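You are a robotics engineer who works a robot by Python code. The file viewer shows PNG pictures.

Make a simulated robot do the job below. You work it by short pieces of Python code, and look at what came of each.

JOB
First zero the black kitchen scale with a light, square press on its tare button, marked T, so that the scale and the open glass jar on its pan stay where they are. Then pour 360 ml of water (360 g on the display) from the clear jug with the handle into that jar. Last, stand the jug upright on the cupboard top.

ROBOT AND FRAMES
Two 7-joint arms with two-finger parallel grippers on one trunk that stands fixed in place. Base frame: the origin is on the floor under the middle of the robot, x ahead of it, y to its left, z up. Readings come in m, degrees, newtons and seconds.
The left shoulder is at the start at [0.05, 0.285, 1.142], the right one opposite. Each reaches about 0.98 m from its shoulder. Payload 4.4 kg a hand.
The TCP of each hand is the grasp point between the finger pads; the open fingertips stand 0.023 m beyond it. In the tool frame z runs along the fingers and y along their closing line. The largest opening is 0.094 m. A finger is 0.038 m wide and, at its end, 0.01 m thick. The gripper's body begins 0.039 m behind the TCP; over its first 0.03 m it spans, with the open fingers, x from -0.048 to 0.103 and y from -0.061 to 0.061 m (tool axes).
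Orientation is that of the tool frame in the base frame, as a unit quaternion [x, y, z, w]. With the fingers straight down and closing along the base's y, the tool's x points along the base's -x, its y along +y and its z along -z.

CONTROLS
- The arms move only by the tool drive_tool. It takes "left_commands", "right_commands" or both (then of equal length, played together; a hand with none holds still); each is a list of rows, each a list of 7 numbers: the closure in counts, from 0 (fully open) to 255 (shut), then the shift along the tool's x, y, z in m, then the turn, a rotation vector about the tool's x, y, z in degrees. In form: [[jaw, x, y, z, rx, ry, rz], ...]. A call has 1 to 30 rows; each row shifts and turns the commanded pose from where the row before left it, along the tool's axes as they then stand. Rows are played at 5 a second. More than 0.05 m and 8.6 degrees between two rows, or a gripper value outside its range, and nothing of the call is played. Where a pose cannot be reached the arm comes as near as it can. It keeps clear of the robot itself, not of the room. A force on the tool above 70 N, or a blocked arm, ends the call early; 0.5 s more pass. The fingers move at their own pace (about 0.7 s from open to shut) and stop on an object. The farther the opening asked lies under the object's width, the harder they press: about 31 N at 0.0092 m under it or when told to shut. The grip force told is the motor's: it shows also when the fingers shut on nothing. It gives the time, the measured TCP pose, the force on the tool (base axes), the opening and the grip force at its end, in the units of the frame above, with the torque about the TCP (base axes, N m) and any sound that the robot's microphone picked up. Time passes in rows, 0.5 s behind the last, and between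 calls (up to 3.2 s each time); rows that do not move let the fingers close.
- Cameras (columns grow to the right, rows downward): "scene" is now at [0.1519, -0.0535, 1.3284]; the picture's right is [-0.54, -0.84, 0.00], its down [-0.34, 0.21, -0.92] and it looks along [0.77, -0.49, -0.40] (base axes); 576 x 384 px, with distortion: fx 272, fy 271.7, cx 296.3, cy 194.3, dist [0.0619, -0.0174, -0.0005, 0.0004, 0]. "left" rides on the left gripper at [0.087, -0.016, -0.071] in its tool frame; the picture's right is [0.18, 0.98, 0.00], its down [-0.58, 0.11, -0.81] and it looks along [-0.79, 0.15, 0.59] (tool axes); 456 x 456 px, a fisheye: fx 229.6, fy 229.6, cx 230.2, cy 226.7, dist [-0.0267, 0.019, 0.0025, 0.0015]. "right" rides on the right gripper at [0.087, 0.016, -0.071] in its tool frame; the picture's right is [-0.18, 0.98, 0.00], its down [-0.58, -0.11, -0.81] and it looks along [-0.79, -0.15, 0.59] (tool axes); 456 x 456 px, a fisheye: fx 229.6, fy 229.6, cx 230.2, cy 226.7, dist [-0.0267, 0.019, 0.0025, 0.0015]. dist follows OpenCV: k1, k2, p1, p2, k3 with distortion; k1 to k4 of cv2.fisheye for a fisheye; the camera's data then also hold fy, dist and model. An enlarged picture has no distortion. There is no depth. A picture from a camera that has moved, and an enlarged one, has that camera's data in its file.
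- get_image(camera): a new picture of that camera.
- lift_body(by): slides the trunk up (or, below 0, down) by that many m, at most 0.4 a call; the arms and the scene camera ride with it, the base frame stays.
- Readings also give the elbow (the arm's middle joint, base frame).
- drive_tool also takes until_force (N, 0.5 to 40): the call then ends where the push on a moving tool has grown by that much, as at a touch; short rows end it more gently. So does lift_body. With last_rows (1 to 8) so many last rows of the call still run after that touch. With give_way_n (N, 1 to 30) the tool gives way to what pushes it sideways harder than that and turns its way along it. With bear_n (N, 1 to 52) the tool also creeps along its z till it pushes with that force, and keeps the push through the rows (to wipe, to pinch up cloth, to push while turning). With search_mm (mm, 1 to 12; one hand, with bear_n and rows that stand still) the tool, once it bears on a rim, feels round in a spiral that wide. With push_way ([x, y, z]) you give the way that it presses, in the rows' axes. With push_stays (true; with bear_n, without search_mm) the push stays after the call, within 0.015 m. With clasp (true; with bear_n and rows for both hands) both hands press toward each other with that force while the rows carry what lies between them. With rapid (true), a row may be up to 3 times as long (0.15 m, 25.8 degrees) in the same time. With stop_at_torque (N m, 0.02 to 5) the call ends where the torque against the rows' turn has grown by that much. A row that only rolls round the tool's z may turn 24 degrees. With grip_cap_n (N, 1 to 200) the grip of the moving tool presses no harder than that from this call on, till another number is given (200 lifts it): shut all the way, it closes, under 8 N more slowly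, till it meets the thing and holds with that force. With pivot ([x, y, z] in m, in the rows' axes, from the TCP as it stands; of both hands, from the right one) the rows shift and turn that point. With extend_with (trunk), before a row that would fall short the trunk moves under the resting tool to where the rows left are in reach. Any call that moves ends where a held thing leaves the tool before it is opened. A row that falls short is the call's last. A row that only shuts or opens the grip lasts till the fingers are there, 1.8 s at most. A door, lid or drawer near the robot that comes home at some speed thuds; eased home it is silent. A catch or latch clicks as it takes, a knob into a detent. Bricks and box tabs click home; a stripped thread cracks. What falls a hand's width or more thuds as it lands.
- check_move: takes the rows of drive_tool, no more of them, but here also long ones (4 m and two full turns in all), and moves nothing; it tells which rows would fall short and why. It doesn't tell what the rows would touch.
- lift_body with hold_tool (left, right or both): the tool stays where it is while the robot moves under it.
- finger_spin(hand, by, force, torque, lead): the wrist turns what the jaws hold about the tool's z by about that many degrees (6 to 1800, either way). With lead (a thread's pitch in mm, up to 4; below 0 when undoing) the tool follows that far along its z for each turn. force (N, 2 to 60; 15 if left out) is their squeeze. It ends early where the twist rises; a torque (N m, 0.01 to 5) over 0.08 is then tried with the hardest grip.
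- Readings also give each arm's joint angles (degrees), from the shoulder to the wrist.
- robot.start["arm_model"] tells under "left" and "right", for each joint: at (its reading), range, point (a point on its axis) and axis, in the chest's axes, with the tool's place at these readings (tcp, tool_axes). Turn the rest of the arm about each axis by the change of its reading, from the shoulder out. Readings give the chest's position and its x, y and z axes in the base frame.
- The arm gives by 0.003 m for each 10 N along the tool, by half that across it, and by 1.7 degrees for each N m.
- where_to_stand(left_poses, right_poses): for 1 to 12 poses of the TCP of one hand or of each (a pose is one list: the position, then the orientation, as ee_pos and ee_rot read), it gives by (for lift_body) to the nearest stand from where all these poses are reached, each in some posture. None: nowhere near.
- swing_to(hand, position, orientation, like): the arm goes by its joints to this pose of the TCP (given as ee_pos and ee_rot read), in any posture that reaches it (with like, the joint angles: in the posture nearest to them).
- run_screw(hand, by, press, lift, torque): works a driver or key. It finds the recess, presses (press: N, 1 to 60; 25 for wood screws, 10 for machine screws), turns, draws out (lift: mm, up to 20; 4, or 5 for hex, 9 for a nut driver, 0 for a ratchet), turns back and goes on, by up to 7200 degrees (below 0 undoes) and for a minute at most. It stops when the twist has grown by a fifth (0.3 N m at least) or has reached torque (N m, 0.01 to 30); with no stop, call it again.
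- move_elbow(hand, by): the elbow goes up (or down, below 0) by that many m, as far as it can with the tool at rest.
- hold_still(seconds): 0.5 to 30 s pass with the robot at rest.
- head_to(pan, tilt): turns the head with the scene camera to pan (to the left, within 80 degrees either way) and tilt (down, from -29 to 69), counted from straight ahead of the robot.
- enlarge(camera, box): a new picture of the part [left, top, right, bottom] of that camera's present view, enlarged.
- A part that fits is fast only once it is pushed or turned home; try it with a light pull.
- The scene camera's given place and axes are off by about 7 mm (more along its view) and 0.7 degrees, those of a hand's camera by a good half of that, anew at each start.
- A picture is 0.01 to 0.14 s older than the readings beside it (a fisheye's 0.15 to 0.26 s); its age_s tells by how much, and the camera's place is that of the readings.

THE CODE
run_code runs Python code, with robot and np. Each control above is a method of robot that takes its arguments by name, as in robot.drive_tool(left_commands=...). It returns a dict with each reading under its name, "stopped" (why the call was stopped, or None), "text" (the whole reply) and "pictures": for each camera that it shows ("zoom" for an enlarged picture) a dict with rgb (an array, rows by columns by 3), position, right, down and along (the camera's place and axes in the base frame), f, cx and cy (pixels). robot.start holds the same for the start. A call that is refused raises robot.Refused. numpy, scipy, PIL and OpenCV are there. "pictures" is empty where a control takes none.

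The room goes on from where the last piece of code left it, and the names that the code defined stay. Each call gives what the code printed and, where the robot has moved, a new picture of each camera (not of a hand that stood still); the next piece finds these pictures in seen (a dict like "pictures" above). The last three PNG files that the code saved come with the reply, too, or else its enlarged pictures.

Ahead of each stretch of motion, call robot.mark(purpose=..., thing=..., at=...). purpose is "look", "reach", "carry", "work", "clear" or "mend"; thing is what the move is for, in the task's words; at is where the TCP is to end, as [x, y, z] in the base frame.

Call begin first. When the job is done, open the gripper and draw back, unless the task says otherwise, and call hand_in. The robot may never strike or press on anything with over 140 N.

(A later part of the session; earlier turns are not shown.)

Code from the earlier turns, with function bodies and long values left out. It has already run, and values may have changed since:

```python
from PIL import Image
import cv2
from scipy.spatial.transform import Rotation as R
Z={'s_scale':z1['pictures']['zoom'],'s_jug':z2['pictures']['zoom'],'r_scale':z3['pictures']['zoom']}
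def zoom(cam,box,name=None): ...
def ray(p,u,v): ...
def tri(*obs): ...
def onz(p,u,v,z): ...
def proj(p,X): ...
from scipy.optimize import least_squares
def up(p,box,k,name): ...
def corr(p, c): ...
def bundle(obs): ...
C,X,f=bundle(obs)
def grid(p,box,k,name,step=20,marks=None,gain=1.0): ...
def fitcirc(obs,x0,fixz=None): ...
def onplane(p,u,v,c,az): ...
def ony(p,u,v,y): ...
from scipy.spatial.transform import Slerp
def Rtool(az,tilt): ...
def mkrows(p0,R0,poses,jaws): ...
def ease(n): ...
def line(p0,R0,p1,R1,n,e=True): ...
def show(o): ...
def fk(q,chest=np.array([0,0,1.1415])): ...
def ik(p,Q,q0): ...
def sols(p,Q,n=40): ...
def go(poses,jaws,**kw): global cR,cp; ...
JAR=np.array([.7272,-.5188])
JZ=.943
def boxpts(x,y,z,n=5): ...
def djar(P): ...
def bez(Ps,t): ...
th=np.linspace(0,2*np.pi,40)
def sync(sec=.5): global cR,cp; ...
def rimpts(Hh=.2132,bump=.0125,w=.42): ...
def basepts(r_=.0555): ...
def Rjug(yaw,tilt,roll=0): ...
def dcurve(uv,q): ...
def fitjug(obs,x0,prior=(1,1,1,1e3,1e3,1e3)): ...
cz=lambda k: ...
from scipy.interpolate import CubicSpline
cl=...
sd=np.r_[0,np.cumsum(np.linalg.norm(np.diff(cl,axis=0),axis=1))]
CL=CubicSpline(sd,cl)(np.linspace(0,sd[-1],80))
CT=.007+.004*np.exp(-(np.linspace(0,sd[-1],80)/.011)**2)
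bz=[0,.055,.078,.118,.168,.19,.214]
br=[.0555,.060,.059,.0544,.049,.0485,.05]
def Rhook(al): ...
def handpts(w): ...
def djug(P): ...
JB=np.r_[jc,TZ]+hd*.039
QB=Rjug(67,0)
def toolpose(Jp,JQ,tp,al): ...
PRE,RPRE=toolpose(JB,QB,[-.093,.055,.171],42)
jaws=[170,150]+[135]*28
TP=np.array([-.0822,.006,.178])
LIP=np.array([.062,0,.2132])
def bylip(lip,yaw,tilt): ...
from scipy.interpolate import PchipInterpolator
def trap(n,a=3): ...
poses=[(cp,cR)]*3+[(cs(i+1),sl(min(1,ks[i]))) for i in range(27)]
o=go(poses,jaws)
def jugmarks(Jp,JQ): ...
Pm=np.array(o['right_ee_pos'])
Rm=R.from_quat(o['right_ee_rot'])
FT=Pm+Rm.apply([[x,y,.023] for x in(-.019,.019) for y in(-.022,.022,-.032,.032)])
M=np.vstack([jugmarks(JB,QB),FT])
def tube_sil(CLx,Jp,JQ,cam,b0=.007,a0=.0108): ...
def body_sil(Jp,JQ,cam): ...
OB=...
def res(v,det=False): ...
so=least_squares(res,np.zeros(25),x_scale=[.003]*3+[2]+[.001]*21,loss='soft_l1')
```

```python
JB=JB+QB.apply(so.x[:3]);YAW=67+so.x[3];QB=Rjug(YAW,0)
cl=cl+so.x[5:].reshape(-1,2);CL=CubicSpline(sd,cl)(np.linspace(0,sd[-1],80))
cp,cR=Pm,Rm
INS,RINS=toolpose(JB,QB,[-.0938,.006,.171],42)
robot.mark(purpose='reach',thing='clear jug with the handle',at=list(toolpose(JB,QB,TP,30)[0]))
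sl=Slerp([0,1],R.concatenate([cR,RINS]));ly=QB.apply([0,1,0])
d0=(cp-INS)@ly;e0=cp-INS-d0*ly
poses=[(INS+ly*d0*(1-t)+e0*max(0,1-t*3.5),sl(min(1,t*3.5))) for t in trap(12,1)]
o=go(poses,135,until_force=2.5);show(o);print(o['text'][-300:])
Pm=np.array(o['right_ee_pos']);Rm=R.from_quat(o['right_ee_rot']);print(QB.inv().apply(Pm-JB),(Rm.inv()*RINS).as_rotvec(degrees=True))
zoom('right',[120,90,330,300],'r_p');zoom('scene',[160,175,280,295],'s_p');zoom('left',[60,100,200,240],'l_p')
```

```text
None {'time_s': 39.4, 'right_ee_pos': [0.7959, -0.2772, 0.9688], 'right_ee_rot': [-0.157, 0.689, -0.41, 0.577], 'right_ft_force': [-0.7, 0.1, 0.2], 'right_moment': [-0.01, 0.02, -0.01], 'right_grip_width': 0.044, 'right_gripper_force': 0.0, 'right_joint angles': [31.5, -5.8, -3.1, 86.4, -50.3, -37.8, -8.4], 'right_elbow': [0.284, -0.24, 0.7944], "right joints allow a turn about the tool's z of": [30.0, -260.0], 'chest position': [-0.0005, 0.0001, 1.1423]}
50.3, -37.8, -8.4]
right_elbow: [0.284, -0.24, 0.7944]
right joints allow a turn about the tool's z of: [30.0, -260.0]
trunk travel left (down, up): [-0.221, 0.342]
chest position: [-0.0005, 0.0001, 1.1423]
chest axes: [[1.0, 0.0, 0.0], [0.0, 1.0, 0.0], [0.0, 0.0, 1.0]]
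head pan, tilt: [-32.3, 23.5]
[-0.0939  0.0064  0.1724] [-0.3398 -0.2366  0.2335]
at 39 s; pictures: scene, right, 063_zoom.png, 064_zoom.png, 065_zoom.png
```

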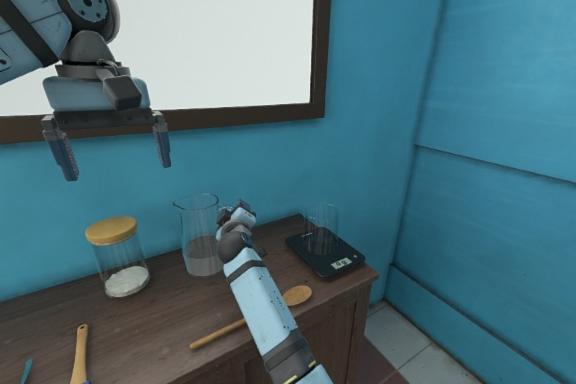

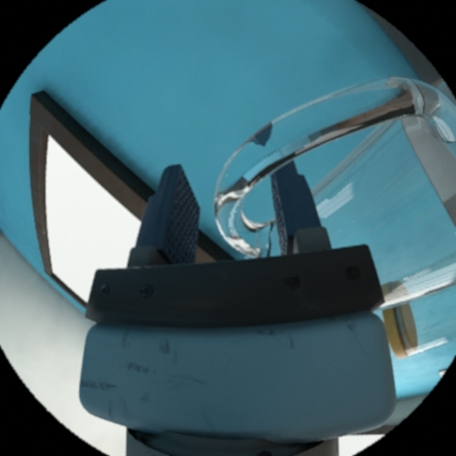

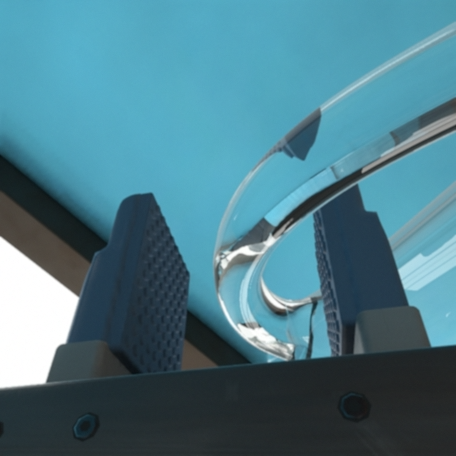

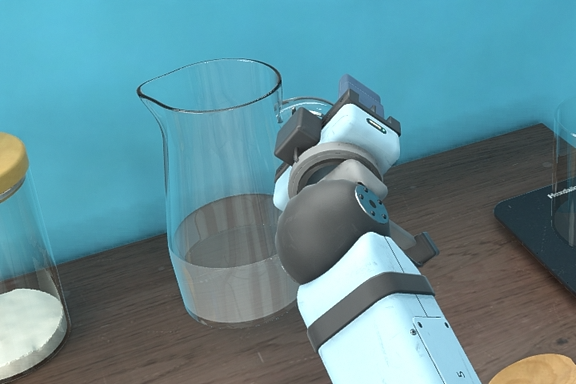

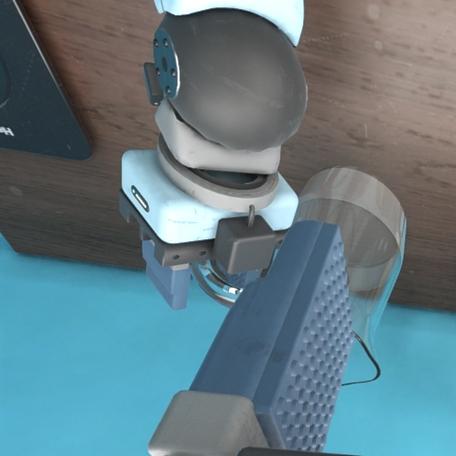

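```python
best=[]
for r_ in np.arange(.079,.087,.0005):
    for z_ in np.arange(.175,.182,.0005):
        for w in (.022,.023,.024,.025):
            d=djug(Rhook(30).apply(handpts(w)[:1372])+[-r_,.006,z_]);best.append((round(d[1],4),round(d[0],4),round(r_,4),round(z_,4),w))
for w in (.022,.023,.024,.025): print(np.array(sorted([b for b in best if b[4]==w])[-3:]))
for t in np.linspace(0,1,6):
    for w in (.044,.036,.03):
        print(round(t,1),w,np.round(djug(Rhook(42-12*t).apply(handpts(w))+[-(.0938-.0105*t),.006,.171+.0075*t]),4),end=' | ')
    print()
```

```text
[[-0.0006  0.0055  0.084   0.177   0.022 ]
 [-0.0004  0.005   0.0835  0.1775  0.022 ]
 [-0.0004  0.0055  0.084   0.1775  0.022 ]]
[[-0.0003  0.0056  0.0845  0.1765  0.023 ]
 [-0.0001  0.0052  0.084   0.177   0.023 ]
 [-0.      0.0052  0.084   0.1775  0.023 ]]
[[0.0002 0.005  0.084  0.1775 0.024 ]
 [0.0002 0.0053 0.0845 0.1765 0.024 ]
 [0.0004 0.0049 0.084  0.177  0.024 ]]
[[0.0004 0.0051 0.0845 0.177  0.025 ]
 [0.0006 0.005  0.0845 0.1765 0.025 ]
 [0.0007 0.0046 0.084  0.177  0.025 ]]
0.0 0.044 [0.0051 0.0043] | 0.0 0.036 [0.0065 0.0015] | 0.0 0.03 [ 0.0065 -0.0007] | 
0.2 0.044 [0.0036 0.0051] | 0.2 0.036 [0.006  0.0023] | 0.2 0.03 [0.006  0.0001] | 
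0.4 0.044 [0.0022 0.0059] | 0.4 0.036 [0.005  0.0031] | 0.4 0.03 [0.0054 0.001 ] | 
0.6 0.044 [0.0009 0.0053] | 0.6 0.036 [0.0035 0.0039] | 0.6 0.03 [0.005  0.0017] | 
0.8 0.044 [-0.0004  0.0041] | 0.8 0.036 [0.0021 0.0026] | 0.8 0.03 [0.004  0.0016] | 
1.0 0.044 [-0.0016  0.0029] | 1.0 0.036 [0.0008 0.0011] | 1.0 0.03 [ 0.0026 -0.0001] |
at 39 s; pictures: none, as the robot has not moved
```

```python
cp,cR=Pm,Rm
TP=np.array([-.0838,.006,.1773])
poses=[toolpose(JB,QB,[-(.0938-.010*t),.006,.171+.0063*t],42-12*t) for t in (.15,.35,.55,.75,.9,1,1,1,1)]
o=go(poses,[157,168,168,177,177,187,215,255,255]);show(o);oG=o
print(QB.inv().apply(np.array(o['right_ee_pos'])-JB))
zoom('right',[200,60,440,300],'r_h0')
if not o['stopped'] and .015<o['right_grip_width']<.03:
    robot.mark(purpose='carry',thing='clear jug with the handle',at=[.66,-.663,1.09])
    o=go(line(cp,cR,cp+[0,0,.03],cR,7)+[(cp+[0,0,.03],cR)]*3,255);show(o)
zoom('right',[200,60,440,300],'r_h1');zoom('scene',[160,165,280,285],'s_h1')
```

```text
None {'time_s': 41.7, 'right_ee_pos': [0.799, -0.2676, 0.9747], 'right_ee_rot': [-0.225, 0.669, -0.46, 0.538], 'right_ft_force': [-0.3, 0.4, 2.5], 'right_mean force': [0.28, -0.72, 1.82], 'right_moment': [0.46, -0.27, 0.0], 'right_grip_width': 0.0224, 'right_gripper_force': 30.4, 'right_joint angles': [32.6, -3.5, -6.8, 86.0, -49.4, -40.4, -16.7], 'right_elbow': [0.292, -0.2571, 0.8026], "right joints allow a turn about the tool's z of": [40.0, -250.0], 'chest position': [-0.0007, 0.0001, 1.1424]}
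[-0.0838  0.0071  0.1783]
None {'time_s': 44.8, 'right_ee_pos': [0.7997, -0.2686, 1.003], 'right_ee_rot': [-0.23, 0.669, -0.461, 0.535], 'right_ft_force': [0.5, -0.7, -14.7], 'right_mean force': [0.11, -0.03, -13.73], 'right_moment': [-0.76, 0.41, 0.02], 'right_grip_width': 0.0209, 'right_gripper_force': 26.5, 'right_joint angles': [34.4, -3.1, -7.3, 87.9, -46.1, -43.3, -20.9], 'right_elbow': [0.3017, -0.2608, 0.809], "right joints allow a turn about the tool's z of": [40.0, -240.0], 'chest position': [0.0014, -0.0006, 1.1424]}
at 45 s; pictures: scene, right, 068_zoom.png, 070_zoom.png, 071_zoom.png
```

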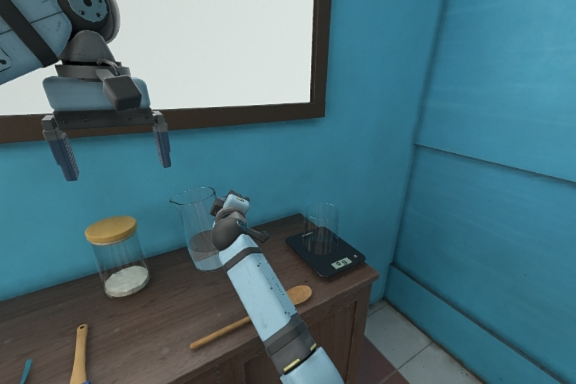

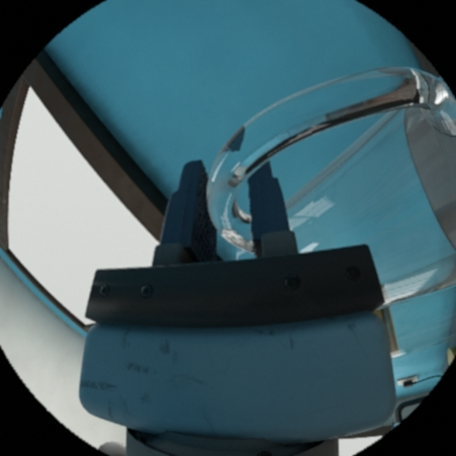

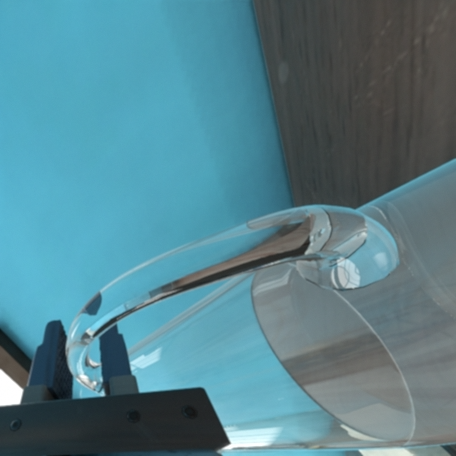

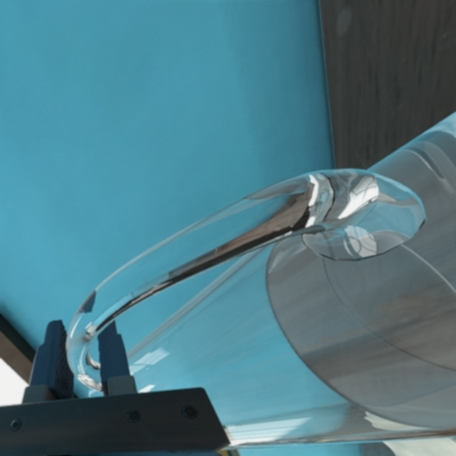

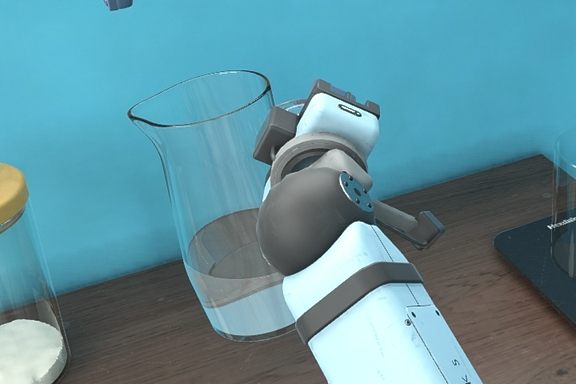

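```python
o=robot.hold_still(seconds=1.0);show(o)
zoom('right',[200,60,440,300],'r_h2');zoom('scene',[160,165,280,285],'s_h2');zoom('left',[70,100,220,250],'l_h2')
print(np.abs(Z['r_h2']['rgb'].astype(float)-Z['r_h1']['rgb']).mean())
grid(Z['s_h2'],(115,55,330,350),3,'a.png');grid(Z['l_h2'],(120,110,400,420),3,'b.png');grid(Z['r_h2'],(0,100,456,456),2,'c.png')
```

```text
None {'time_s': 45.8, 'right_ee_pos': [0.7999, -0.2681, 1.0031], 'right_ee_rot': [-0.229, 0.669, -0.462, 0.535], 'right_ft_force': [0.0, -0.1, -13.6], 'right_mean force': [-0.13, -0.21, -14.02], 'right_moment': [-0.75, 0.42, 0.06], 'right_grip_width': 0.0209, 'right_gripper_force': 26.5, 'right_joint angles': [34.4, -3.1, -7.3, 87.8, -46.2, -43.4, -20.9], 'right_elbow': [0.3066, -0.2638, 0.8068], 'chest position': [0.0014, -0.0006, 1.1424]}
7.662787267877295
at 46 s; pictures: scene, a.png, b.png, c.png
```

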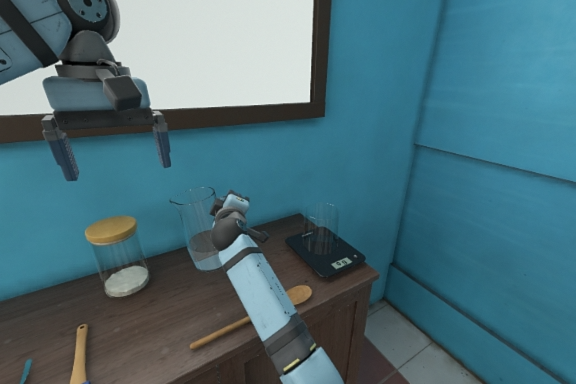

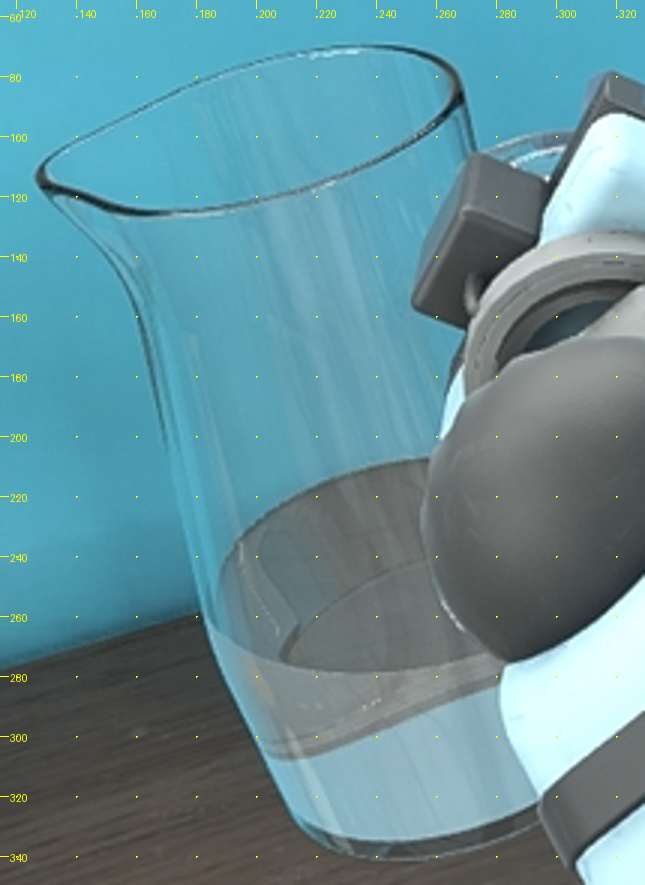

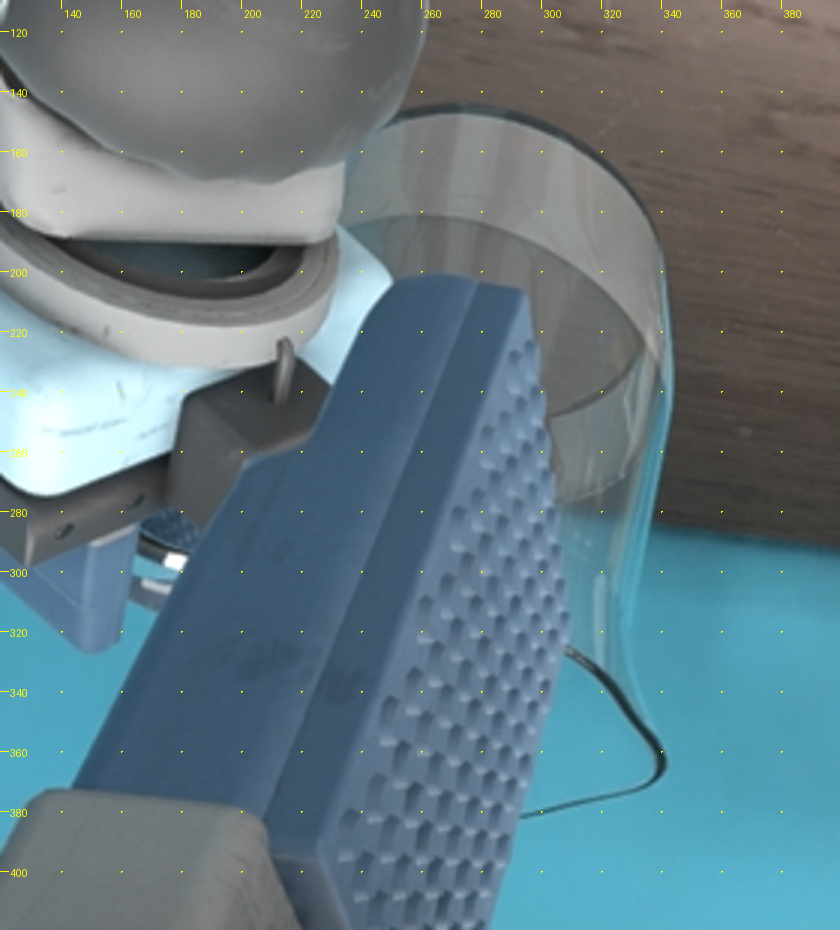

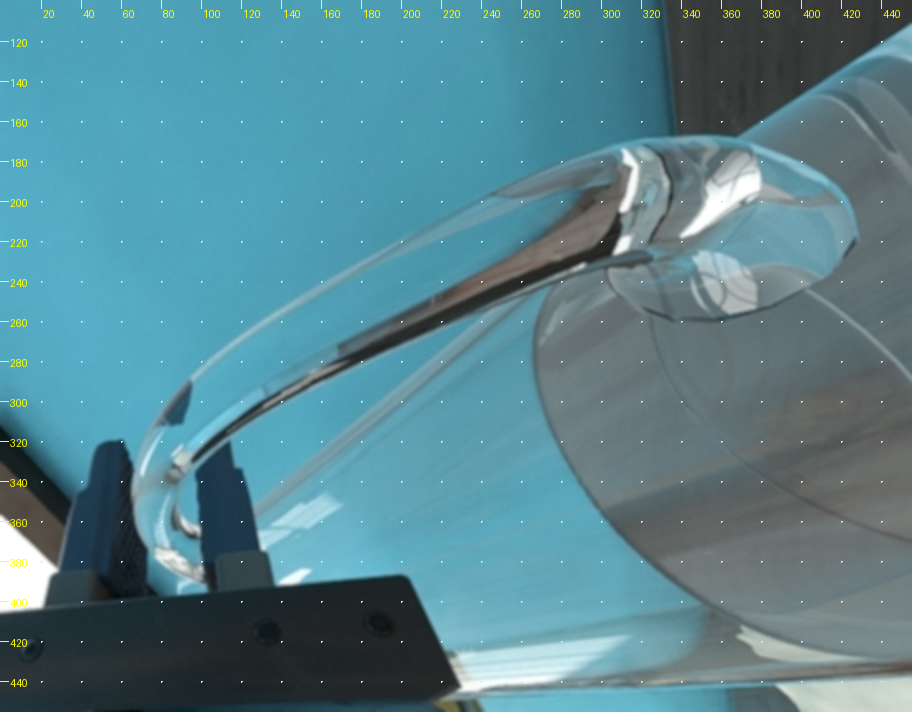

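```python
def fitpose(OB,x0,sg=(.02,.02,.02,10,20,5),det=True):
    x0=np.array(x0,float)
    def res(v,det=False):
        Jp=v[:3];JQ=Rjug(*v[3:]);out=[]
        for k,ob in OB.items():
            cam=cz(k);cv={'rim':proj(cam,JQ.apply(rimpts()[::4])+Jp),'base':proj(cam,JQ.apply(basepts()[::4]+[0,0,.002])+Jp)}
            if 'out' in ob or 'in' in ob: cv['out'],cv['in']=tube_sil(CL,Jp,JQ,cam)
            if 'b0' in ob or 'b1' in ob: cv['b0'],cv['b1']=body_sil(Jp,JQ,cam)
            for kk in cv:
                if kk not in ob: continue
                r_=[dcurve(cv[kk],np.array(q_,float)-ob.get('off',(0,0))) for q_ in ob[kk]]
                if det: print(k,kk,np.round(r_,1))
                out+=r_
        return np.r_[out,(v-x0)/np.array(sg)]
    so=least_squares(res,x0,x_scale=[.003]*3+[2]*3,loss='soft_l1');res(so.x,det);return so.x
OB={'s_h2':{'rim':[(127.5,114),(160,125),(200,121),(240,107),(268,85),(255,72),(235,69.5),(200,75),(160,93)],'base':[(215,331),(240,341),(270,338),(292,331)],'b1':[(165,180),(174,225),(181,257)],'off':(-1,-.5)},
'l_h2':{'rim':[(309,326),(325,340),(340,363),(325,375),(295,381.5)],'base':[(247,151),(275,144),(305,151),(330,174)],'b1':[(331,312),(338,275),(343,250)],'off':(2,-2)},
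'r_h2':{'out':[(330,167),(300,174),(240,197),(180,231),(130,262),(95,289),(72,320),(66,350),(72,375)],'in':[(300,233),(260,248),(200,273),(150,296),(110,322),(88,348)],'b0':[(130,352),(200,299),(250,260),(400,146)],'b1':[(240,445),(320,442),(400,440)],'off':(1,-1)}}
J2=fitpose(OB,np.r_[JB+[0,-.02,.02],YAW,8,0]);print(J2)
Pm=np.array(o['right_ee_pos']);Rm=R.from_quat(o['right_ee_rot']);Q2=Rjug(*J2[3:])
print('lowest',(Q2.apply(basepts())+J2[:3])[:,2].min(),'TCP in jug',Q2.inv().apply(Pm-J2[:3]),(Rhook(30).inv()*Q2.inv()*Rm).as_rotvec(degrees=True))
print(djug(Q2.inv().apply(Rm.apply(handpts(.022))+Pm-J2[:3])))
# water model
g=np.array(np.meshgrid(np.arange(-.064,.0641,.002),np.arange(-.064,.0641,.002),np.arange(.008,.2132,.002))).reshape(3,-1).T
rin=np.interp(g[:,2],bz,br)-.003+.0125*np.exp(-(np.arctan2(g[:,1],g[:,0])/.42)**2)*np.clip((g[:,2]-.17)/.043,0,1)**1.5
VOX=g[np.hypot(g[:,0],g[:,1])<rin]
print('water',[(h,(VOX[:,2]<h).sum()*.008) for h in (.065,.067,.069,.071)])
def hold(t):
    u=np.array([-np.sin(np.radians(t)),0,np.cos(np.radians(t))]);return np.clip((np.array([.061,0,.2132])@u-VOX@u)/.002+.5,0,1).sum()*.008
print([(t,round(hold(t))) for t in range(56,90,2)])
Image.fromarray(np.stack([Z['r_h1']['rgb'][...,1],Z['r_h2']['rgb'][...,1],Z['r_h2']['rgb'][...,1]],-1)).resize((912,912)).save('a.png')
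```

```text
s_h2 rim [ 3.3  0.8 -1.8 -2.9 -2.1 -1.2  0.3  1.  -0.6]
s_h2 base [ 1.7  0.5 -0.3  0.2]
s_h2 b1 [-2.4 -3.1 -2.9]
l_h2 rim [-0.3 -0.1  0.1  0.7  0.8]
l_h2 base [-2.9 -2.7 -1.9 -3.6]
l_h2 b1 [-0.9 -0.3 -0.1]
r_h2 out [-5.8 -2.8 -3.3 -1.3 -0.3 -1.3 -1.6 -0.9 -2.7]
r_h2 in [-0.2  2.5  1.4  0.4  0.3 -1.1]
r_h2 b0 [-2.9 -6.4 -8.3  1. ]
r_h2 b1 [ 1.8  0.2 -2.4]
[ 0.8295 -0.2154  0.8158 67.5074  8.0927 -0.552 ]
lowest 0.8089773136175581 TCP in jug [-0.0858  0.0055  0.177 ] [-0.728  -0.1993  8.3868]
(np.float64(0.0036781365254634144), np.float64(-0.0012997663938873402))
water [(0.065, np.float64(558.472)), (0.067, np.float64(578.544)), (0.069, np.float64(598.552)), (0.071, np.float64(618.496))]
[(56, 1043), (58, 977), (60, 904), (62, 824), (64, 738), (66, 653), (68, 568), (70, 487), (72, 408), (74, 334), (76, 264), (78, 200), (80, 142), (82, 91), (84, 49), (86, 17), (88, 1)]
at 46 s; pictures: a.png
```

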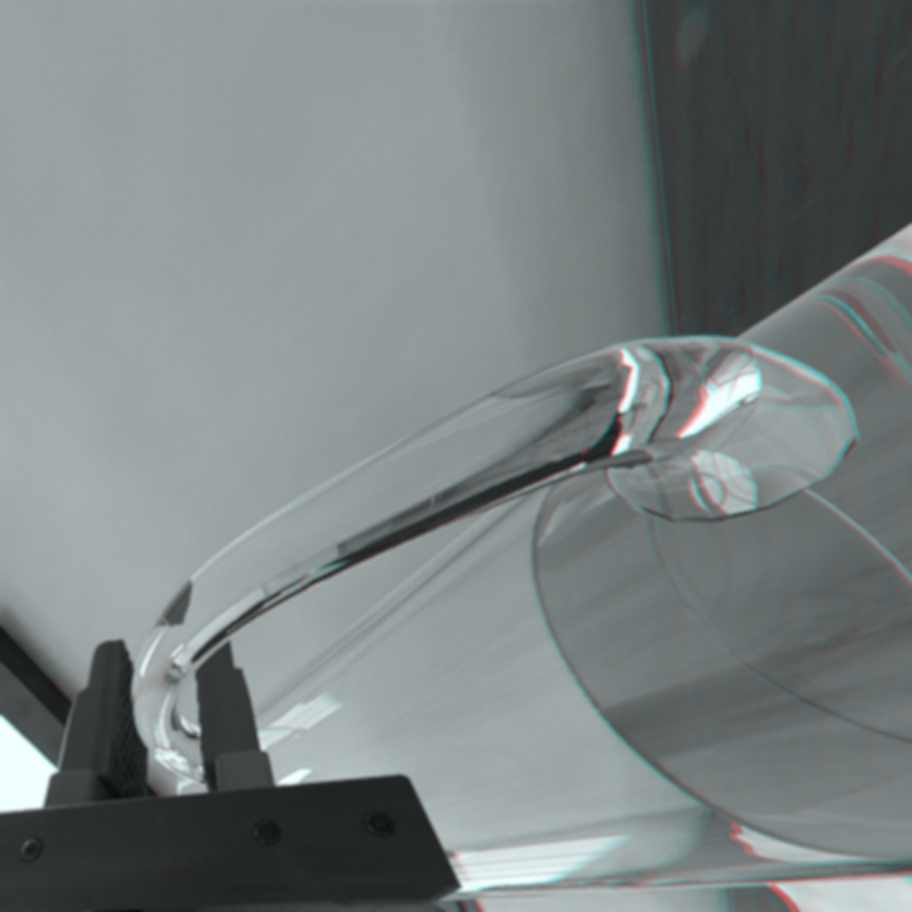

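```python
TJ=Q2.inv().apply(Pm-J2[:3]);RJ=Q2.inv()*Rm
def tool_from_lip(lip,yaw,tilt,roll=0):
    Q=Rjug(yaw,tilt,roll);return np.array(lip)+Q.apply(TJ-LIP),Q*RJ
def jug_from_tool(p,Q,slip=0):
    JQ=Q*R.from_rotvec([0,0,np.radians(slip)])*RJ.inv();return p-JQ.apply(TJ),JQ
zz=np.linspace(0,.2132,44);aa=np.linspace(-np.pi,np.pi,49)
ZZ,AA=np.meshgrid(zz,aa);RR=np.interp(ZZ,bz,br)+.001+.0125*np.exp(-(AA/.42)**2)*np.clip((ZZ-.17)/.043,0,1)**1.5
SURF=np.c_[(RR*np.cos(AA)).ravel(),(RR*np.sin(AA)).ravel(),ZZ.ravel()]
PY=65;hh=Rjug(PY,0).apply([1,0,0]);J3=np.r_[JAR,JZ]
cp,cR=Pm,Rm
PE,RE=tool_from_lip(J3-hh*.035+[0,0,.055],PY,55)
sl=Slerp([0,1],R.concatenate([cR,RE]));n=30
cs=CubicSpline([0,7,13,20,25,30],np.array([cp,[.79,-.305,1.13],[.755,-.44,1.195],[.69,-.61,1.19],[.662,-.668,1.145],PE]),bc_type='clamped')
ks=np.r_[np.zeros(11),trap(19,5)]
poses=[(cs(i+1),sl(min(1,ks[i]))) for i in range(n)]
q=np.array(o['right_joint angles']);hp=handpts(.022)
LF=np.array([[.587,-.114,z] for z in (1.197,1.23,1.26,1.3)])
for p,Q in poses:
    q,e=ik(p,Q,q);P=fk(q)[2];fa=np.linspace(P[3],P[5],40);W=Q.apply(hp)+p
    dd=[]
    for s_ in(0,12):
        Jp,JQ=jug_from_tool(p,Q,s_);dd.append(round(djar(JQ.apply(SURF)+Jp),3));dd.append(round(JQ.as_euler('ZYX',degrees=True)[1]))
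    print(p,np.array(dd),round(djar(W),3),round(np.linalg.norm(W[:,None]-LF,axis=2).min(),3),np.round(q))
rows=mkrows(cp,cR,poses,255);A=np.array(rows)
print(np.linalg.norm(A[:,1:4],axis=1).max(),np.linalg.norm(A[:,4:],axis=1).max(),np.abs(cs(np.arange(31),2)).max(0)*25)
print(robot.check_move(right_commands=rows)['text'])
```

```text
[ 0.7998 -0.2683  1.0077] [ 0.209  8.     0.238 -4.   ] 0.125 0.148 [ 35.  -3.  -7.  88. -46. -44. -21.]
[ 0.7993 -0.2694  1.02  ] [ 0.208  8.     0.236 -4.   ] 0.126 0.137 [ 36.  -3.  -8.  88. -44. -45. -22.]
[ 0.7985 -0.2718  1.0382] [ 0.205  8.     0.234 -4.   ] 0.128 0.122 [ 37.  -2.  -8.  89. -43. -47. -24.]
[ 0.7973 -0.2761  1.0603] [ 0.201  8.     0.23  -4.   ] 0.134 0.106 [ 39.  -2.  -8.  90. -40. -49. -26.]
[ 0.7955 -0.2827  1.0842] [ 0.194  8.     0.224 -4.   ] 0.139 0.093 [ 40.  -1.  -8.  91. -38. -51. -28.]
[ 0.7931 -0.2922  1.1081] [ 0.184  8.     0.218 -4.   ] 0.143 0.087 [ 42.   0.  -8.  92. -35. -53. -31.]
[ 0.79  -0.305  1.13 ] [ 0.171  8.     0.208 -4.   ] 0.146 0.089 [ 44.   2.  -7.  93. -32. -55. -33.]
[ 0.7862 -0.3215  1.1483] [ 0.157  8.     0.194 -4.   ] 0.148 0.095 [ 45.   3.  -6.  94. -29. -56. -35.]
[ 0.7816 -0.3412  1.163 ] [ 0.14   8.     0.177 -4.   ] 0.149 0.104 [ 46.   5.  -6.  95. -26. -57. -37.]
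[ 0.7761 -0.3636  1.1746] [ 0.123  8.     0.159 -4.   ] 0.151 0.121 [ 47.   7.  -5.  96. -23. -58. -38.]
[ 0.7699 -0.3879  1.1835] [ 0.106  8.     0.14  -4.   ] 0.154 0.142 [ 47.  10.  -3.  97. -20. -59. -40.]
[ 0.7629 -0.4136  1.1901] [ 0.089  9.     0.12  -3.   ] 0.158 0.167 [ 47.  13.  -2.  98. -16. -59. -41.]
[ 0.755 -0.44   1.195] [ 0.078 10.     0.1   -2.   ] 0.164 0.193 [ 47.  16.  -1.  99. -13. -59. -43.]
[ 0.7463 -0.4666  1.1984] [ 0.075 11.     0.085 -1.   ] 0.17 0.22 [ 46.  19.  -0.  99.  -9. -60. -45.]
[ 0.737  -0.4929  1.2005] [ 0.071 14.     0.08   2.   ] 0.177 0.247 [ 46.  23.   1. 100.  -6. -59. -47.]
[ 0.7273 -0.5187  1.2011] [ 0.057 16.     0.077  4.   ] 0.186 0.273 [ 45.  26.   1. 100.  -3. -59. -49.]
[ 0.7175 -0.5436  1.2004] [ 0.043 20.     0.069  8.   ] 0.191 0.3 [ 44.  30.   2. 100.   1. -59. -52.]
[ 0.7079 -0.5674  1.1984] [ 0.037 23.     0.054 11.   ] 0.191 0.325 [ 42.  34.   2. 100.   4. -58. -54.]
[ 0.6986 -0.5896  1.1949] [ 0.03  27.     0.045 15.   ] 0.193 0.35 [ 40.  37.   3. 100.   6. -56. -56.]
[ 0.69 -0.61  1.19] [ 0.024 30.     0.035 18.   ] 0.193 0.372 [ 38.  41.   4. 100.   8. -55. -58.]
[ 0.6822 -0.6282  1.1837] [ 0.042 33.     0.024 21.   ] 0.189 0.393 [ 36.  44.   4. 100.  10. -53. -60.]
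[ 0.6755 -0.6437  1.1761] [ 0.058 37.     0.028 25.   ] 0.185 0.41 [ 34.  46.   4.  99.  12. -51. -61.]
[ 0.6698 -0.6558  1.1671] [ 0.069 40.     0.044 28.   ] 0.182 0.421 [ 32.  49.   5.  99.  12. -49. -63.]
[ 0.6652 -0.6641  1.1567] [ 0.077 43.     0.053 31.   ] 0.178 0.428 [ 29.  51.   5.  99.  12. -48. -64.]
[ 0.662 -0.668  1.145] [ 0.079 47.     0.058 35.   ] 0.172 0.43 [ 27.  52.   5.  99.  11. -46. -64.]
[ 0.6601 -0.6672  1.1322] [ 0.074 49.     0.056 37.   ] 0.163 0.429 [ 25.  52.   4. 100.  10. -45. -65.]
[ 0.6591 -0.6634  1.1197] [ 0.065 52.     0.051 40.   ] 0.153 0.426 [ 23.  52.   4. 100.   8. -45. -64.]
[ 0.6589 -0.6583  1.1088] [ 0.056 53.     0.043 41.   ] 0.143 0.421 [ 22.  52.   4. 101.   6. -44. -64.]
[ 0.659  -0.6538  1.1012] [ 0.048 54.     0.037 42.   ] 0.135 0.418 [ 22.  52.   3. 101.   5. -44. -64.]
[ 0.6591 -0.6519  1.0983] [ 0.045 55.     0.035 43.   ] 0.132 0.416 [ 21.  52.   3. 101.   4. -44. -64.]
0.02816004718857548 3.356384356970238 [0.0342 0.1254 0.2442]
every row is in reach
at 46 s; pictures: scene
```

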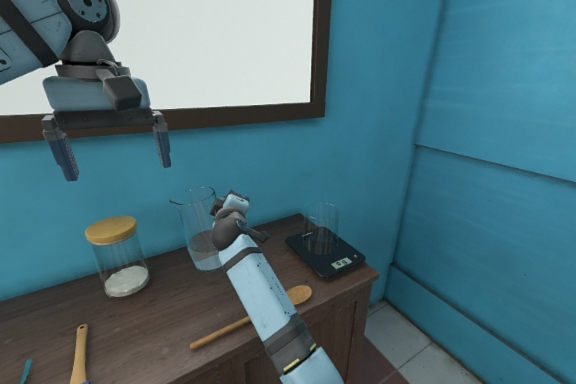

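```python
PE,RE=tool_from_lip(J3-hh*.035+[0,0,.065],PY,51)
sl=Slerp([0,1],R.concatenate([cR,RE]))
cs=CubicSpline([0,7,13,20,25,30],np.array([cp,[.79,-.305,1.13],[.755,-.44,1.20],[.69,-.61,1.203],[.662,-.668,1.155],PE]),bc_type='clamped')
poses=[(cs(i+1),sl(min(1,ks[i]))) for i in range(n)]
print([round(min(djar(JQ.apply(SURF)+Jp) for Jp,JQ in [jug_from_tool(p,Q,s_) for p,Q in poses]),3) for s_ in(-10,0,12)])
robot.mark(purpose='carry',thing='clear jug with the handle',at=list(PE))
o=go(poses,255);show(o)
zoom('scene',[275,140,405,280],'s_c');zoom('left',[0,60,120,200],'l_c');zoom('right',[200,60,440,300],'r_c')
```

```text
[np.float64(0.038), np.float64(0.037), np.float64(0.032)]
None {'time_s': 52.4, 'right_ee_pos': [0.6571, -0.6579, 1.1002], 'right_ee_rot': [0.447, -0.558, 0.627, -0.31], 'right_ft_force': [0.8, 0.0, -13.8], 'right_moment': [0.35, -0.05, 0.0], 'right_grip_width': 0.0207, 'right_gripper_force': 25.4, 'right_joint angles': [22.9, 43.4, 10.5, 101.2, 8.1, -45.6, -74.5], 'right_elbow': [0.1877, -0.5759, 0.8699], "right joints allow a turn about the tool's z of": [360.0, -150.0], 'chest position': [0.0012, -0.002, 1.1405]}
at 52 s; pictures: scene, right, 081_zoom.png, 082_zoom.png, 083_zoom.png
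```

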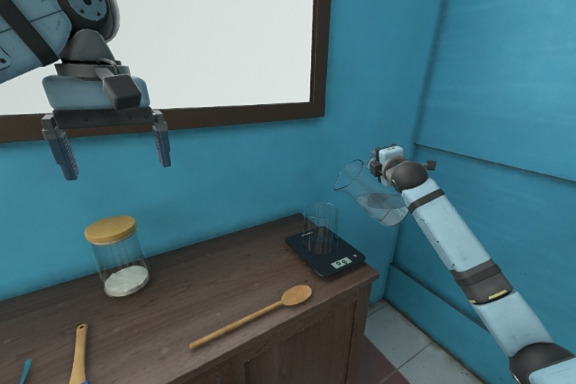

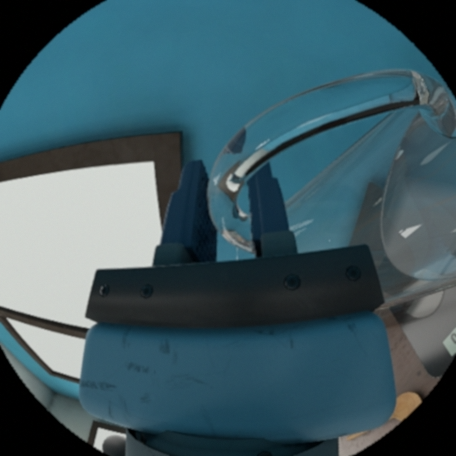

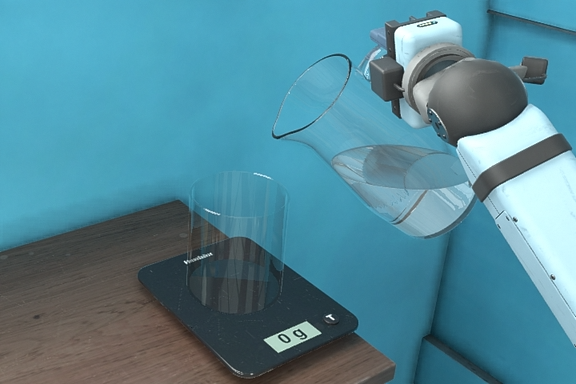

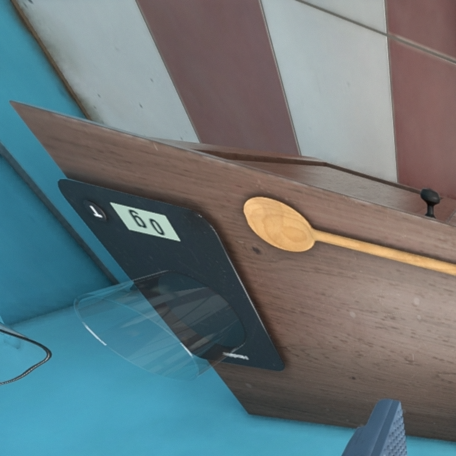

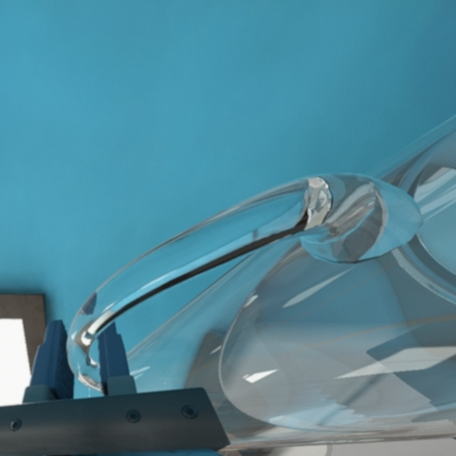

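```python
Pm=np.array(o['right_ee_pos']);Rm=R.from_quat(o['right_ee_rot']);Jp,JQ=jug_from_tool(Pm,Rm)
print(JQ.as_euler('ZYX',degrees=True),'lip',Jp+JQ.apply(LIP),PE,Pm)
zoom('scene',[275,140,405,280],'s_c');zoom('left',[0,60,120,200],'l_c')
JM=np.c_[JAR[0]+.0535*np.cos(th),JAR[1]+.0535*np.sin(th),th*0+JZ]
M=np.vstack([jugmarks(Jp,JQ),JM])
grid(Z['s_c'],(175,40,495,260),3,'a.png',marks=proj(cz('s_c'),M))
grid(Z['l_c'],(0,260,230,410),4,'b.png',marks=proj(cz('l_c'),M))
print(tri((cz('s_c'),273,136),(cz('l_c'),51,354)))
```

```text
[65.6389 50.7727  0.7954] lip [ 0.7126 -0.5497  1.0085] [ 0.6563 -0.658   1.1001] [ 0.6571 -0.6579  1.1002]
(array([ 0.7218, -0.5563,  1.0038]), [0.0010149728026297598, 0.0010149728026299207])
at 52 s; pictures: a.png, b.png
```

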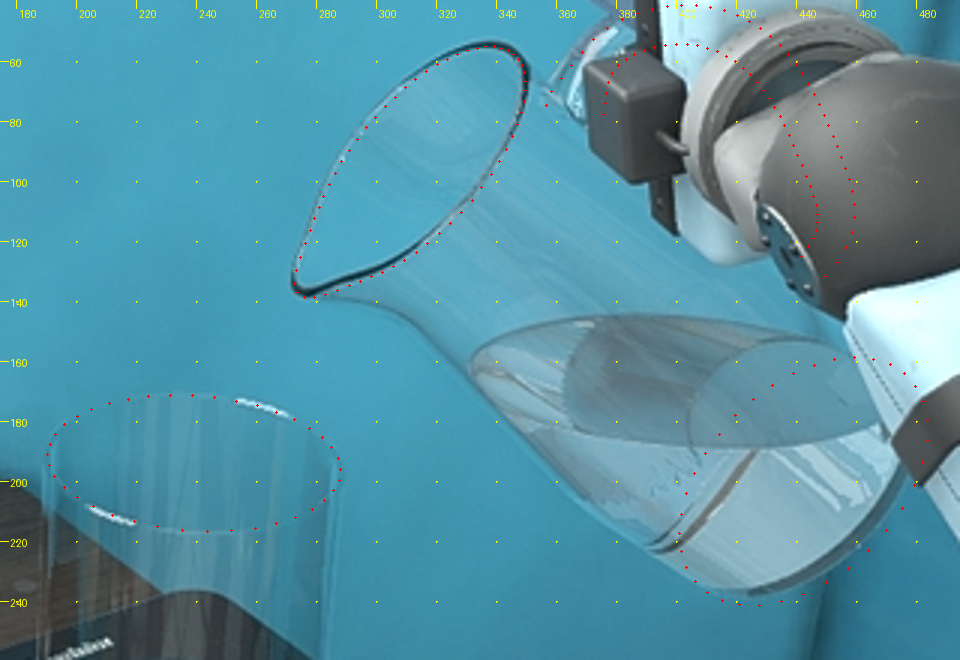

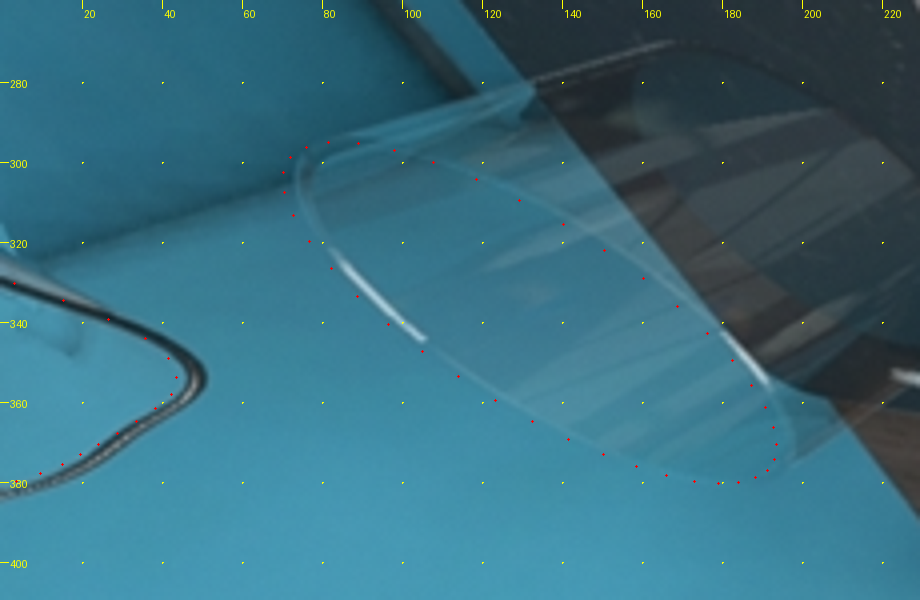

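```python
cp,cR=Pm,Rm
L0=Jp+JQ.apply(LIP);y0,t0,r0=JQ.as_euler('ZYX',degrees=True)
L1=J3-hh*.015+[-.002,0.001,.029]
tl=PchipInterpolator([0,2,10,14,28,30],[t0,t0+1.8,63.5,66,71.7,72])(np.arange(1,31))
kk=np.r_[ease(11),np.ones(19)]
poses=[tool_from_lip(L0+(L1-L0)*k,y0,t,r0*(1-k)) for k,t in zip(kk,tl)]
print([round(min(djar(b.apply(SURF)+a) for a,b in [jug_from_tool(p,Q,s_) for p,Q in poses]),3) for s_ in(0,5,12)])
robot.mark(purpose='work',thing='pour water from the jug into the jar',at=list(tool_from_lip(L1,y0,77)[0]))
o=go(poses,255);show(o)
def state(o):
    Pm=np.array(o['right_ee_pos']);Rm=R.from_quat(o['right_ee_rot']);a,b=jug_from_tool(Pm,Rm)
    print(o['time_s'],'tilt',round(np.degrees(np.arccos(b.apply([0,0,1])[2])),2),'lip',a+b.apply(LIP)-J3)
state(o)
a=zoom('scene',[275,140,405,280],'s_c')
def disp(): return robot.enlarge(camera='scene',box=[310,243,374,285])['pictures']['zoom']['rgb'][110:270,180:400]
def watch(n,dt=.7):
    global o
    ims=[disp()]
    for i in range(n):
        o=robot.hold_still(seconds=dt);ims.append(disp())
    state(o);Image.fromarray(np.hstack(ims)).save('d.png')
Image.fromarray(a['rgb']).save('a.png')
watch(3)
Image.fromarray(zoom('scene',[275,140,405,280],'s_c')['rgb']).save('b.png')
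```

```text
[np.float64(0.02), np.float64(0.017), np.float64(0.011)]
None {'time_s': 58.5, 'right_ee_pos': [0.6817, -0.6032, 1.102], 'right_ee_rot': [0.541, -0.459, 0.678, -0.191], 'right_ft_force': [0.5, 0.3, -13.9], 'right_moment': [0.89, -0.29, -0.03], 'right_grip_width': 0.0207, 'right_gripper_force': 25.6, 'right_joint angles': [26.6, 45.5, -0.5, 102.5, -0.5, -48.5, -83.7], 'right_elbow': [0.2009, -0.5833, 0.8883], "right joints allow a turn about the tool's z of": [360.0, -130.0], 'chest position': [0.0003, -0.0004, 1.1425]}
58.5 tilt 72.34 lip [-0.0073 -0.0146  0.0292]
61.1 tilt 72.34 lip [-0.0074 -0.0147  0.0292]
at 61 s; pictures: scene, right, a.png, d.png, b.png
```

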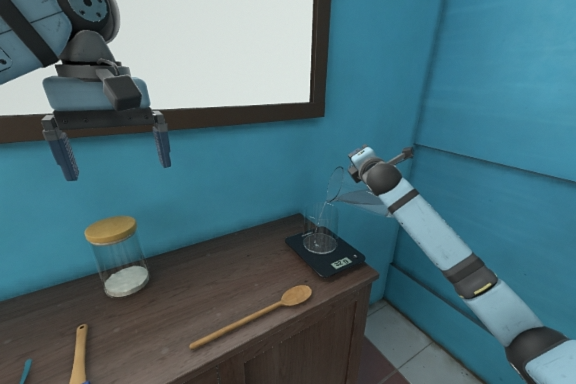

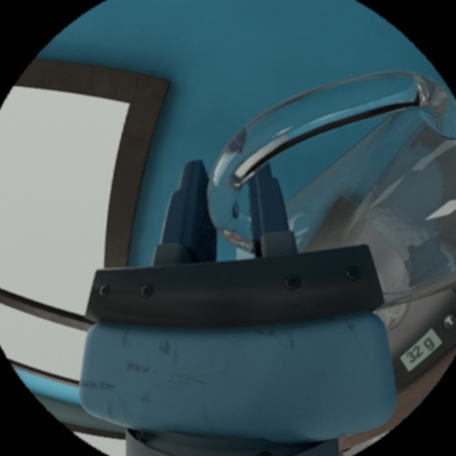

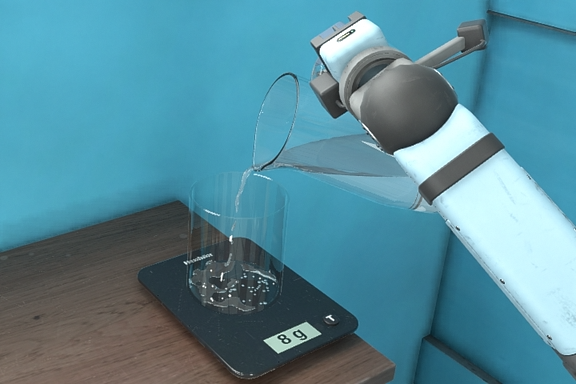

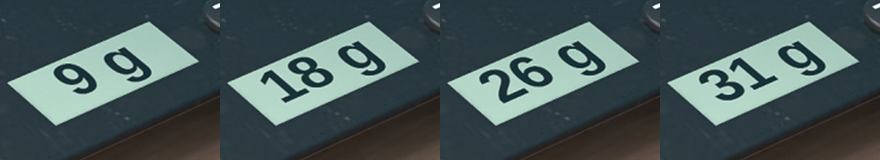

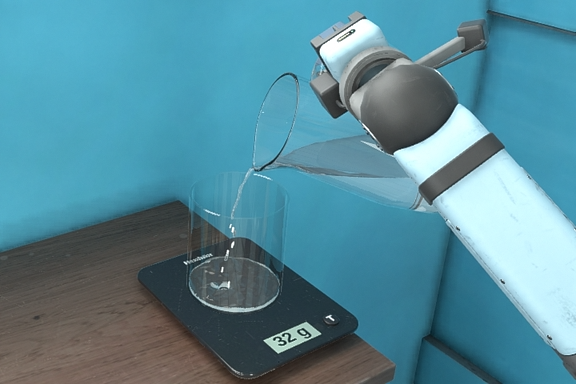

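```python
DC=np.array([X[1],X[2],X[3],X[4]]);LOG=[]
def rect(p):
    uv=proj(corr(p,C['scene']),DC).astype(np.float32)
    Hm=cv2.getPerspectiveTransform(uv,np.float32([[10,10],[190,10],[190,80],[10,80]]))
    return cv2.warpPerspective(p['rgb'],Hm,(200,90),flags=cv2.INTER_CUBIC)
def snap():
    z=robot.enlarge(camera='scene',box=[310,243,374,285]);im=rect(z['pictures']['zoom'])
    LOG.append((o['time_s'],tilt,im));return im
def tiltto(t1,n,lip=None):
    global o,tilt
    o=go([tool_from_lip(L1,y0,t) for t in np.linspace(tilt,t1,n+1)[1:]],255);tilt=t1;state(o)
tilt=72
snap()
tiltto(77,16);snap();show(o)
Image.fromarray(zoom('scene',[275,140,405,280],'s_c2')['rgb']).save('b.png')
for i in range(2):
    o=robot.hold_still(seconds=.5);snap()
print([l[:2] for l in LOG])
Image.fromarray(np.hstack([l[2] for l in LOG]+[rect(Z['s_scale'])])).save('d.png')
```

```text
68.8 tilt 77.32 lip [-0.0084 -0.013   0.0286]
None {'time_s': 68.8, 'right_ee_pos': [0.6861, -0.5914, 1.1079], 'right_ee_rot': [0.562, -0.435, 0.684, -0.162], 'right_ft_force': [0.1, -0.4, -13.2], 'right_moment': [0.81, -0.35, 0.0], 'right_grip_width': 0.0211, 'right_gripper_force': 27.1, 'right_joint angles': [28.5, 46.9, -3.6, 102.8, -0.8, -50.0, -86.3], 'right_elbow': [0.204, -0.5928, 0.8999], "right joints allow a turn about the tool's z of": [360.0, -130.0], 'chest position': [0.0002, -0.0003, 1.1425]}
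[(61.1, 72), (68.8, 77), (69.6, 77), (70.3, 77)]
at 70 s; pictures: scene, right, b.png, d.png
```

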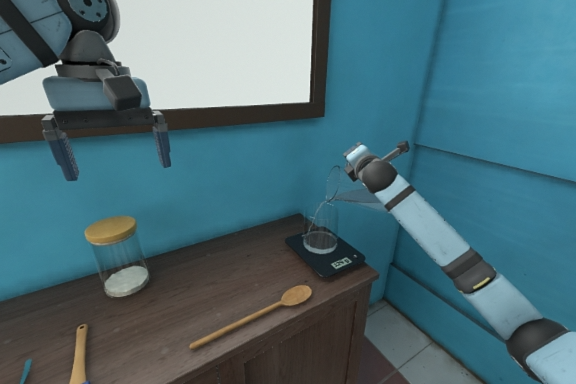

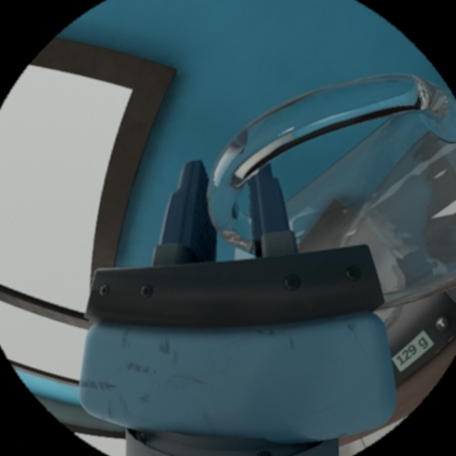

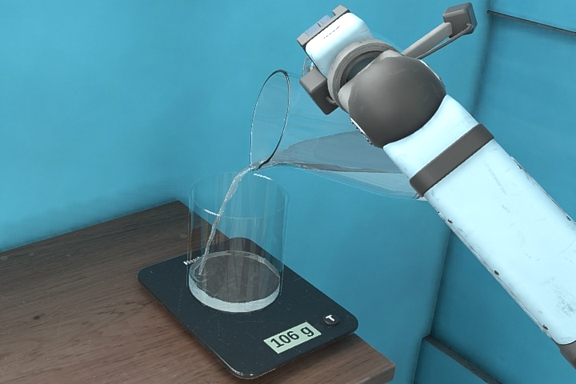

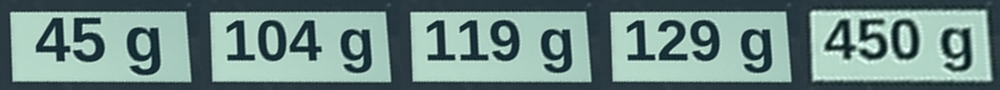

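```python
zoom('scene',[275,140,405,280],'s_c');zoom('right',[200,60,440,300],'r_c2');im=snap()
Pm=np.array(o['right_ee_pos']);Rm=R.from_quat(o['right_ee_rot']);Jp,JQ=jug_from_tool(Pm,Rm)
M=np.vstack([jugmarks(Jp,JQ),JM])
grid(Z['s_c'],(175,50,450,360),3,'a.png',marks=proj(cz('s_c'),M))
grid(Z['r_c2'],(0,100,456,456),2,'c.png',marks=np.vstack(tube_sil(CL,Jp,JQ,cz('r_c2'))))
```

```text
at 74 s; pictures: a.png, c.png
```

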